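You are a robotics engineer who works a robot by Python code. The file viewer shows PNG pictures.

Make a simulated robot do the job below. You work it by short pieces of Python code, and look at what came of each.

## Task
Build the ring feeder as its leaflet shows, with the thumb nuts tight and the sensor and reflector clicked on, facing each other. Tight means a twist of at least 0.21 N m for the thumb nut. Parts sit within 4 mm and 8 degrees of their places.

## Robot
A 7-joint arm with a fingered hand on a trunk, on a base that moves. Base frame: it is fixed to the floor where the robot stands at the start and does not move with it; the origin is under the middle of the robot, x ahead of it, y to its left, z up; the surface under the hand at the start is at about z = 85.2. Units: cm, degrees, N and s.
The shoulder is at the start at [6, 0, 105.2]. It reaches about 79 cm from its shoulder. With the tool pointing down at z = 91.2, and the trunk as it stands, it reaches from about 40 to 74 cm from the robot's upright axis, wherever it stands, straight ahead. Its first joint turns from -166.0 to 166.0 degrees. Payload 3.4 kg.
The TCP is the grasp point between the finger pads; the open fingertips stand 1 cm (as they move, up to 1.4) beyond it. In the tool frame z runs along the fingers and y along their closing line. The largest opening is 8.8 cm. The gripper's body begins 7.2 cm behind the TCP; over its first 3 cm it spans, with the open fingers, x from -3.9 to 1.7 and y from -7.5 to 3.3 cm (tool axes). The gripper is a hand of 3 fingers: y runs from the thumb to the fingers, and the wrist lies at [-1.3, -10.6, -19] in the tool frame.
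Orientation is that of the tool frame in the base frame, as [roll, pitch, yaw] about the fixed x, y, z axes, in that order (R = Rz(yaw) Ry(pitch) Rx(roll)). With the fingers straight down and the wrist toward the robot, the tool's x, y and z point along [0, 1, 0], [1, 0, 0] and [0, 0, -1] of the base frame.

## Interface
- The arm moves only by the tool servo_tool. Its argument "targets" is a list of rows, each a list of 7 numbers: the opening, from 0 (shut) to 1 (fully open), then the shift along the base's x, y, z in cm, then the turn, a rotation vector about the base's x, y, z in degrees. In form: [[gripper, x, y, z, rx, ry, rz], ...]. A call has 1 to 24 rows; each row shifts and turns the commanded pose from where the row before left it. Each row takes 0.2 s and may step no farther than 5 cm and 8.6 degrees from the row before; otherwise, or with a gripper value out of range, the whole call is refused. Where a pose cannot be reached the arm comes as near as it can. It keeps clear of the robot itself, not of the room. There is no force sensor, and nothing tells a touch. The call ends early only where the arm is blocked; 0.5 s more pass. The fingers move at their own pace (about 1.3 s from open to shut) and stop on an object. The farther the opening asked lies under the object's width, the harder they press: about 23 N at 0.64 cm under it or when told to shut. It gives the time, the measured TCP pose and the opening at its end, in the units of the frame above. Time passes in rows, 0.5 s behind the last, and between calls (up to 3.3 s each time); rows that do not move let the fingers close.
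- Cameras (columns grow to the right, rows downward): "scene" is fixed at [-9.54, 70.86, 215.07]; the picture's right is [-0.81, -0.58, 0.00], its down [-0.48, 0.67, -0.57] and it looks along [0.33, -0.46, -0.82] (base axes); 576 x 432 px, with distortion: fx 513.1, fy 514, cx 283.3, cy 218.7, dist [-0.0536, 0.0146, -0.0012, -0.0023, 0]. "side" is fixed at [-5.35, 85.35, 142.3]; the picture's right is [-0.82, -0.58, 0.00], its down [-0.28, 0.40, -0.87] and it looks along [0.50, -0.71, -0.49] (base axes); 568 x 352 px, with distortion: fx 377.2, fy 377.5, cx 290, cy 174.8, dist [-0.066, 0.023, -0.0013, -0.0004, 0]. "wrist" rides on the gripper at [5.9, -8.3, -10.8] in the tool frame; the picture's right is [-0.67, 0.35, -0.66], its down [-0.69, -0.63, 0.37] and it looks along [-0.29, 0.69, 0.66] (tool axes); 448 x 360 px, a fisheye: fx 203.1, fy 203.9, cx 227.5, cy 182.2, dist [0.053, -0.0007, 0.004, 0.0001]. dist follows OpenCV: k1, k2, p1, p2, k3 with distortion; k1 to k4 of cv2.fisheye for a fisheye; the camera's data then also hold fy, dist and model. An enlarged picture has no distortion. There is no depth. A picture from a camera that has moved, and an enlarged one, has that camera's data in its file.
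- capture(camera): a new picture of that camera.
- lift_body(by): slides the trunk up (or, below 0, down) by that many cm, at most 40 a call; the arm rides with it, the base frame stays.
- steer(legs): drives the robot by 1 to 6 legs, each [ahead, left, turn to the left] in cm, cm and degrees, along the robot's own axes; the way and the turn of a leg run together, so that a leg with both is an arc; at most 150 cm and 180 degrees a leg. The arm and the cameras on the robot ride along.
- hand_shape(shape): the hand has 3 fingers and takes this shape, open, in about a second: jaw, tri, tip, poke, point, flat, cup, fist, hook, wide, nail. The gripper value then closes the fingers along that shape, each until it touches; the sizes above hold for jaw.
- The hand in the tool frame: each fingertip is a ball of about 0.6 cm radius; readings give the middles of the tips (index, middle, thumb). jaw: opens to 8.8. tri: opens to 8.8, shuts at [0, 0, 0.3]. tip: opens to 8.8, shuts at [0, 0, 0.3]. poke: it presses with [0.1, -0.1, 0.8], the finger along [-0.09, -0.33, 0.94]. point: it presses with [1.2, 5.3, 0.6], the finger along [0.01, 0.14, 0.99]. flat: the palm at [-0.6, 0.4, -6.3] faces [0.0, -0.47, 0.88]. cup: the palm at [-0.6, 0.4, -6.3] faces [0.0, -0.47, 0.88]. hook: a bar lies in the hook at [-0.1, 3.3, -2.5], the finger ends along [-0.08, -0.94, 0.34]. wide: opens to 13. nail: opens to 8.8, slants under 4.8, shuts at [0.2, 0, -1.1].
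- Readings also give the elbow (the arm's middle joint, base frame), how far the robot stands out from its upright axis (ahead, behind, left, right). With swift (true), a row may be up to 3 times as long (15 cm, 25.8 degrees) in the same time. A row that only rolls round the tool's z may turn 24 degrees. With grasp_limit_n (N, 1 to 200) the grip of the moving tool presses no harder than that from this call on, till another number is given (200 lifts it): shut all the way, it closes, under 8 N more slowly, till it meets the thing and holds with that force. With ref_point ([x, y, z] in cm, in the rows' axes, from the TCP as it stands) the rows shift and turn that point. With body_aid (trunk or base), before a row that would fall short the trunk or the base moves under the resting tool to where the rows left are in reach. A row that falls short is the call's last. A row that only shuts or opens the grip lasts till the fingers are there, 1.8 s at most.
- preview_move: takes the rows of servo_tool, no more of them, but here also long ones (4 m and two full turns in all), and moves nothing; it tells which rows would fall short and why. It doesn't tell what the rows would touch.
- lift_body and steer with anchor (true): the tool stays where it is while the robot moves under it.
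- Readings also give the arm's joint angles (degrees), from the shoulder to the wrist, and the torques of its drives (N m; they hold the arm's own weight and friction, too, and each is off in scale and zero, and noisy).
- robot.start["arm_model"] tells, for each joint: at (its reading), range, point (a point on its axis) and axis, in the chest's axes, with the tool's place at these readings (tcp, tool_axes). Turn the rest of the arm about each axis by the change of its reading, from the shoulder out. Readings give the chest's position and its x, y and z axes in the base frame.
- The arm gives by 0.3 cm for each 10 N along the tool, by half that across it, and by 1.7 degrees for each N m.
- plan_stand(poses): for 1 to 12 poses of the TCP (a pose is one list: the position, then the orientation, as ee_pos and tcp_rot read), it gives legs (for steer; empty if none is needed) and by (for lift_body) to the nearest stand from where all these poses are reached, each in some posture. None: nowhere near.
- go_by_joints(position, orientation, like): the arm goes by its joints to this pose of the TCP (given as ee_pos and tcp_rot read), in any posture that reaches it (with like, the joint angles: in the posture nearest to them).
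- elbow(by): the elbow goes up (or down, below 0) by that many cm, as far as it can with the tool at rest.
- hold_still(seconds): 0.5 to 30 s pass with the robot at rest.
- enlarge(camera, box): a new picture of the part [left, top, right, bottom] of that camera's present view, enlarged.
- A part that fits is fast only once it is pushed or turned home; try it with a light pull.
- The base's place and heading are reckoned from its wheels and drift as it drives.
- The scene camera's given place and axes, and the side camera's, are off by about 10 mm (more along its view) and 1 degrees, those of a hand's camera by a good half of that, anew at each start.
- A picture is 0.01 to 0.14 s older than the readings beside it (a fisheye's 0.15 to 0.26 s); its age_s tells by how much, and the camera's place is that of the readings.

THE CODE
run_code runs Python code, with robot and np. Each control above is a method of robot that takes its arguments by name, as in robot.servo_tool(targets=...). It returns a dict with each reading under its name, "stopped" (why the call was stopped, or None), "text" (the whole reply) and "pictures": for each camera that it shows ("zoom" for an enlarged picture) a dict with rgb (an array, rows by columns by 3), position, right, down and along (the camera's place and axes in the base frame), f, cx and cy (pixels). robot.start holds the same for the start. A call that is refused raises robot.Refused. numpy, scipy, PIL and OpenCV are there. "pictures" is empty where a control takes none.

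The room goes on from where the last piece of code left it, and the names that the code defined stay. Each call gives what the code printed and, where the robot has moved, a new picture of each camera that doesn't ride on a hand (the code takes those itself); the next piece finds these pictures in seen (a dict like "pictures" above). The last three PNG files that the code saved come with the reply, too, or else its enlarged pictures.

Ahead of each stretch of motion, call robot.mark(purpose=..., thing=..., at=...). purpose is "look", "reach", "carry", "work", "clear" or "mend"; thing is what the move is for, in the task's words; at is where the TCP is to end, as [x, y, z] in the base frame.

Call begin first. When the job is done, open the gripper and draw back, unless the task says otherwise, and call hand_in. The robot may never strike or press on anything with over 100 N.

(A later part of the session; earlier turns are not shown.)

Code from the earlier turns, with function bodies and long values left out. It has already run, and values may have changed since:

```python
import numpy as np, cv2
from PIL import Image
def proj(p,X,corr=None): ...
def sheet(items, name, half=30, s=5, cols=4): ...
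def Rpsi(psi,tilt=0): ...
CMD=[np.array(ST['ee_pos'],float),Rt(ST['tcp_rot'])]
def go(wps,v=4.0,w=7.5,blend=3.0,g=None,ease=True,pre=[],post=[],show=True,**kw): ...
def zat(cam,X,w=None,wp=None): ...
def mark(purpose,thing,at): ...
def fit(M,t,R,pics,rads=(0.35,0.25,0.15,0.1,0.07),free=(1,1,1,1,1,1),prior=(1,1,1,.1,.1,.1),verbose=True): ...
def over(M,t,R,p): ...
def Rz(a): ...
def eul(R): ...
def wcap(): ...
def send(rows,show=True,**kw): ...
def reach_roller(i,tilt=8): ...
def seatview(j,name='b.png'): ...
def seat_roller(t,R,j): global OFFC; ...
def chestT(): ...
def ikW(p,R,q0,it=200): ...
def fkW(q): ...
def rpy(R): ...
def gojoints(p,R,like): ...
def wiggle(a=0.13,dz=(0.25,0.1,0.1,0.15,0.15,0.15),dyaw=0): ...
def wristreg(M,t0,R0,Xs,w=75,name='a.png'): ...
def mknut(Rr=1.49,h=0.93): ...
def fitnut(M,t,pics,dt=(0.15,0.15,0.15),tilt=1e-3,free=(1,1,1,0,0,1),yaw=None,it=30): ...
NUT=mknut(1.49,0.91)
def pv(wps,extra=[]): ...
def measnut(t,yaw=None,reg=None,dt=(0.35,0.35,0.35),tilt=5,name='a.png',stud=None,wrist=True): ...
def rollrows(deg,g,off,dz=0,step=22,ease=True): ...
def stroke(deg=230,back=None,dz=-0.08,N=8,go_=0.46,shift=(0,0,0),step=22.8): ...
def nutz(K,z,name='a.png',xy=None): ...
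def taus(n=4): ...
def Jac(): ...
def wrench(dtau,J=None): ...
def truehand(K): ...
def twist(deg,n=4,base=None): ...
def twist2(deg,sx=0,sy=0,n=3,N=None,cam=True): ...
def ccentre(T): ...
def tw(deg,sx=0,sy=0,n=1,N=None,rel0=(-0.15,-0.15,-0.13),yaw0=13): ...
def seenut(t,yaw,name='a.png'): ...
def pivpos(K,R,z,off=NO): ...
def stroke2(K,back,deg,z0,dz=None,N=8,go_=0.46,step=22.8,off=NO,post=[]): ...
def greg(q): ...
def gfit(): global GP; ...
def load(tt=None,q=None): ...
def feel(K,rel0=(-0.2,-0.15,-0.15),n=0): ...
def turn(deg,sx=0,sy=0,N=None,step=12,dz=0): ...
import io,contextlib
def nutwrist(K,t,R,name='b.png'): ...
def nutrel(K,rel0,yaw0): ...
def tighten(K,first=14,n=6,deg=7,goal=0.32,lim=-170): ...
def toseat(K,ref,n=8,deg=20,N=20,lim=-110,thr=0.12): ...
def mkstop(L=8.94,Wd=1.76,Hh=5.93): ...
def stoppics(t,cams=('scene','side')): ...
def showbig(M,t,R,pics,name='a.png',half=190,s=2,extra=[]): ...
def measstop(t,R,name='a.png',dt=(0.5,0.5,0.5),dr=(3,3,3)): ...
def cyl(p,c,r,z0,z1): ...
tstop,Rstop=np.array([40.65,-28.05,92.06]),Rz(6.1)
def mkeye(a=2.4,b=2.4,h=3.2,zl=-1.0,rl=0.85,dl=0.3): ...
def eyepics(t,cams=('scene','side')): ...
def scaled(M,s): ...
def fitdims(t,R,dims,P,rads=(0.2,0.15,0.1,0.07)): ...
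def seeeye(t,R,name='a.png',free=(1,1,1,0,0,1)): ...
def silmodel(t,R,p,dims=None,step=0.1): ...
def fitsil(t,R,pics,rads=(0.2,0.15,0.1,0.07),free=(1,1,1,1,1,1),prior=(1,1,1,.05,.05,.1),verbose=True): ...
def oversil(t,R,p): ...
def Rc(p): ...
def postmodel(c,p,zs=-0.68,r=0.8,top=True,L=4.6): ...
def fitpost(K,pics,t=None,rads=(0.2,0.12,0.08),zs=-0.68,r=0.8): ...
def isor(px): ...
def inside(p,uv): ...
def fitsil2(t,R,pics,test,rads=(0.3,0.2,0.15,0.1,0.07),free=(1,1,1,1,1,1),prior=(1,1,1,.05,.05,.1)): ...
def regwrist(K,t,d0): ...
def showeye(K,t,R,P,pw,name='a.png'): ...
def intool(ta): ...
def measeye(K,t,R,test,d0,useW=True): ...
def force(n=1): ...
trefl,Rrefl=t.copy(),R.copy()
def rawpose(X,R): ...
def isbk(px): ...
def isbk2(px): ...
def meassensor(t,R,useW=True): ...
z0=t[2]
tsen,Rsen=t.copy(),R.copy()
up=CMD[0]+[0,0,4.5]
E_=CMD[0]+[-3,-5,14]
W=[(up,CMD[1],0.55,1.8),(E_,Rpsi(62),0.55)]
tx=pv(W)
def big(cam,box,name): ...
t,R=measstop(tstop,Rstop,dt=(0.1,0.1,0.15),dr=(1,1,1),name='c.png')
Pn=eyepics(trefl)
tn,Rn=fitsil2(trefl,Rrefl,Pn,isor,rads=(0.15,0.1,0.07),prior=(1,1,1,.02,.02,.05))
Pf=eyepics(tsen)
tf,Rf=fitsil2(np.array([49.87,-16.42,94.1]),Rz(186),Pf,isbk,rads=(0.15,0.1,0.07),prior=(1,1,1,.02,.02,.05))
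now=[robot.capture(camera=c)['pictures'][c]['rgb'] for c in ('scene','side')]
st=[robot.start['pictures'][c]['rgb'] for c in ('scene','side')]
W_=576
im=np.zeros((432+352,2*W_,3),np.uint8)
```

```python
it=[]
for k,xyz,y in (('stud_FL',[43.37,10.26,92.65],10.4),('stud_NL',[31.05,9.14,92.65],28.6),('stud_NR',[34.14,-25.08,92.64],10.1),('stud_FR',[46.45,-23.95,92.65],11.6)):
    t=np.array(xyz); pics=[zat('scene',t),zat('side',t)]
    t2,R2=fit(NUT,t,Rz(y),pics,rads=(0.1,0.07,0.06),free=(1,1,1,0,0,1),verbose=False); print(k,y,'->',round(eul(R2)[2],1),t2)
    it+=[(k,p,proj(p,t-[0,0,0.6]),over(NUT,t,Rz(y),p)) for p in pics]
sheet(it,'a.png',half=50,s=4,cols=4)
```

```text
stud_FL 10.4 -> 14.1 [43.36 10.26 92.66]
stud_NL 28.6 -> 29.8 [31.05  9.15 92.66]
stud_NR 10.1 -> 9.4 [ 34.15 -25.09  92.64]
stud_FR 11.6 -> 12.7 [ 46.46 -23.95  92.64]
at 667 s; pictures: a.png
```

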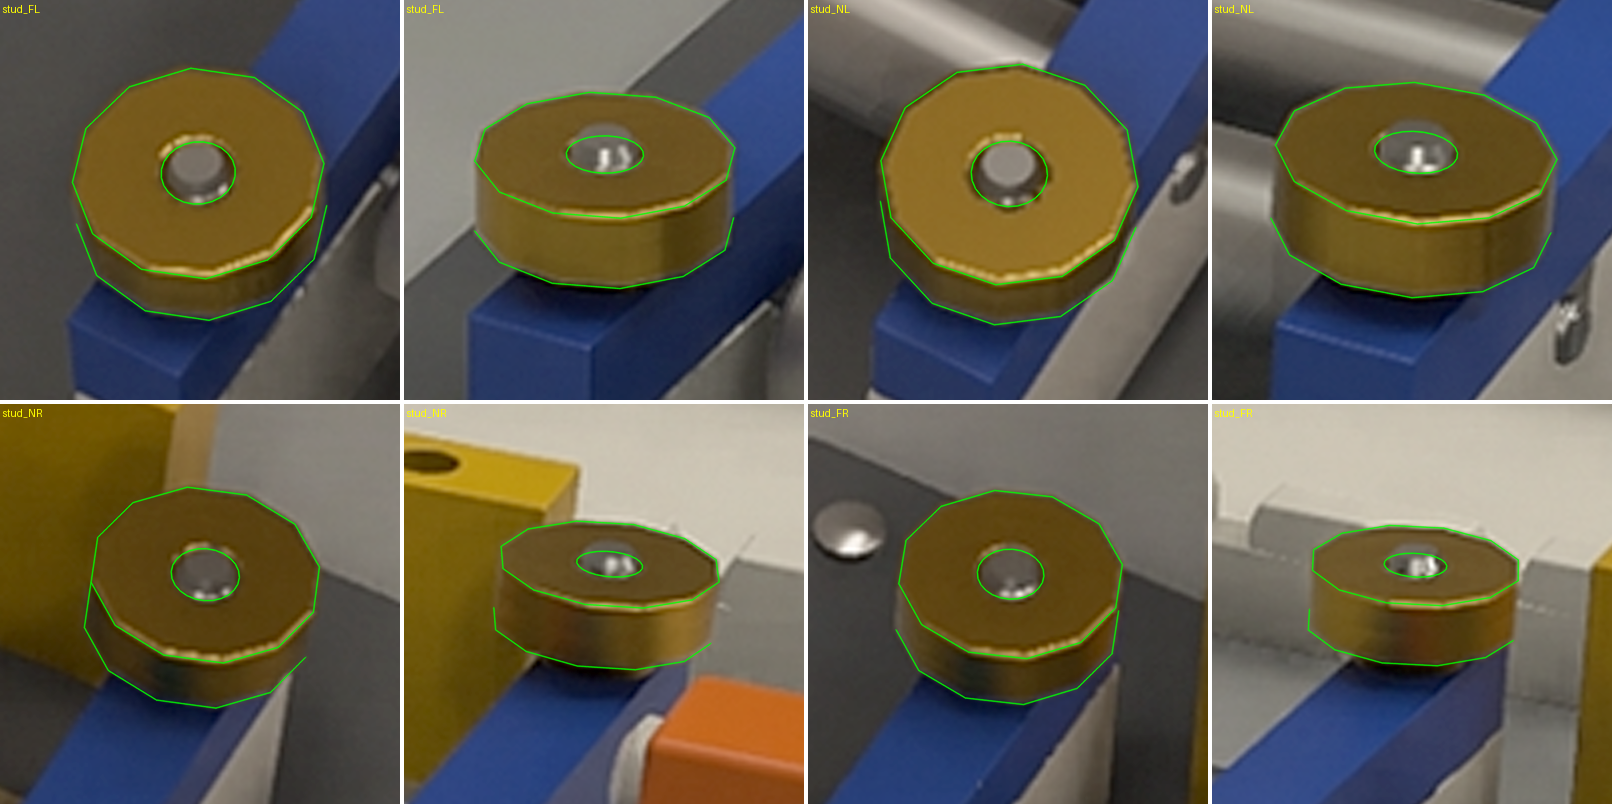

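Request:
hand_in()

```text
Handed in.
```

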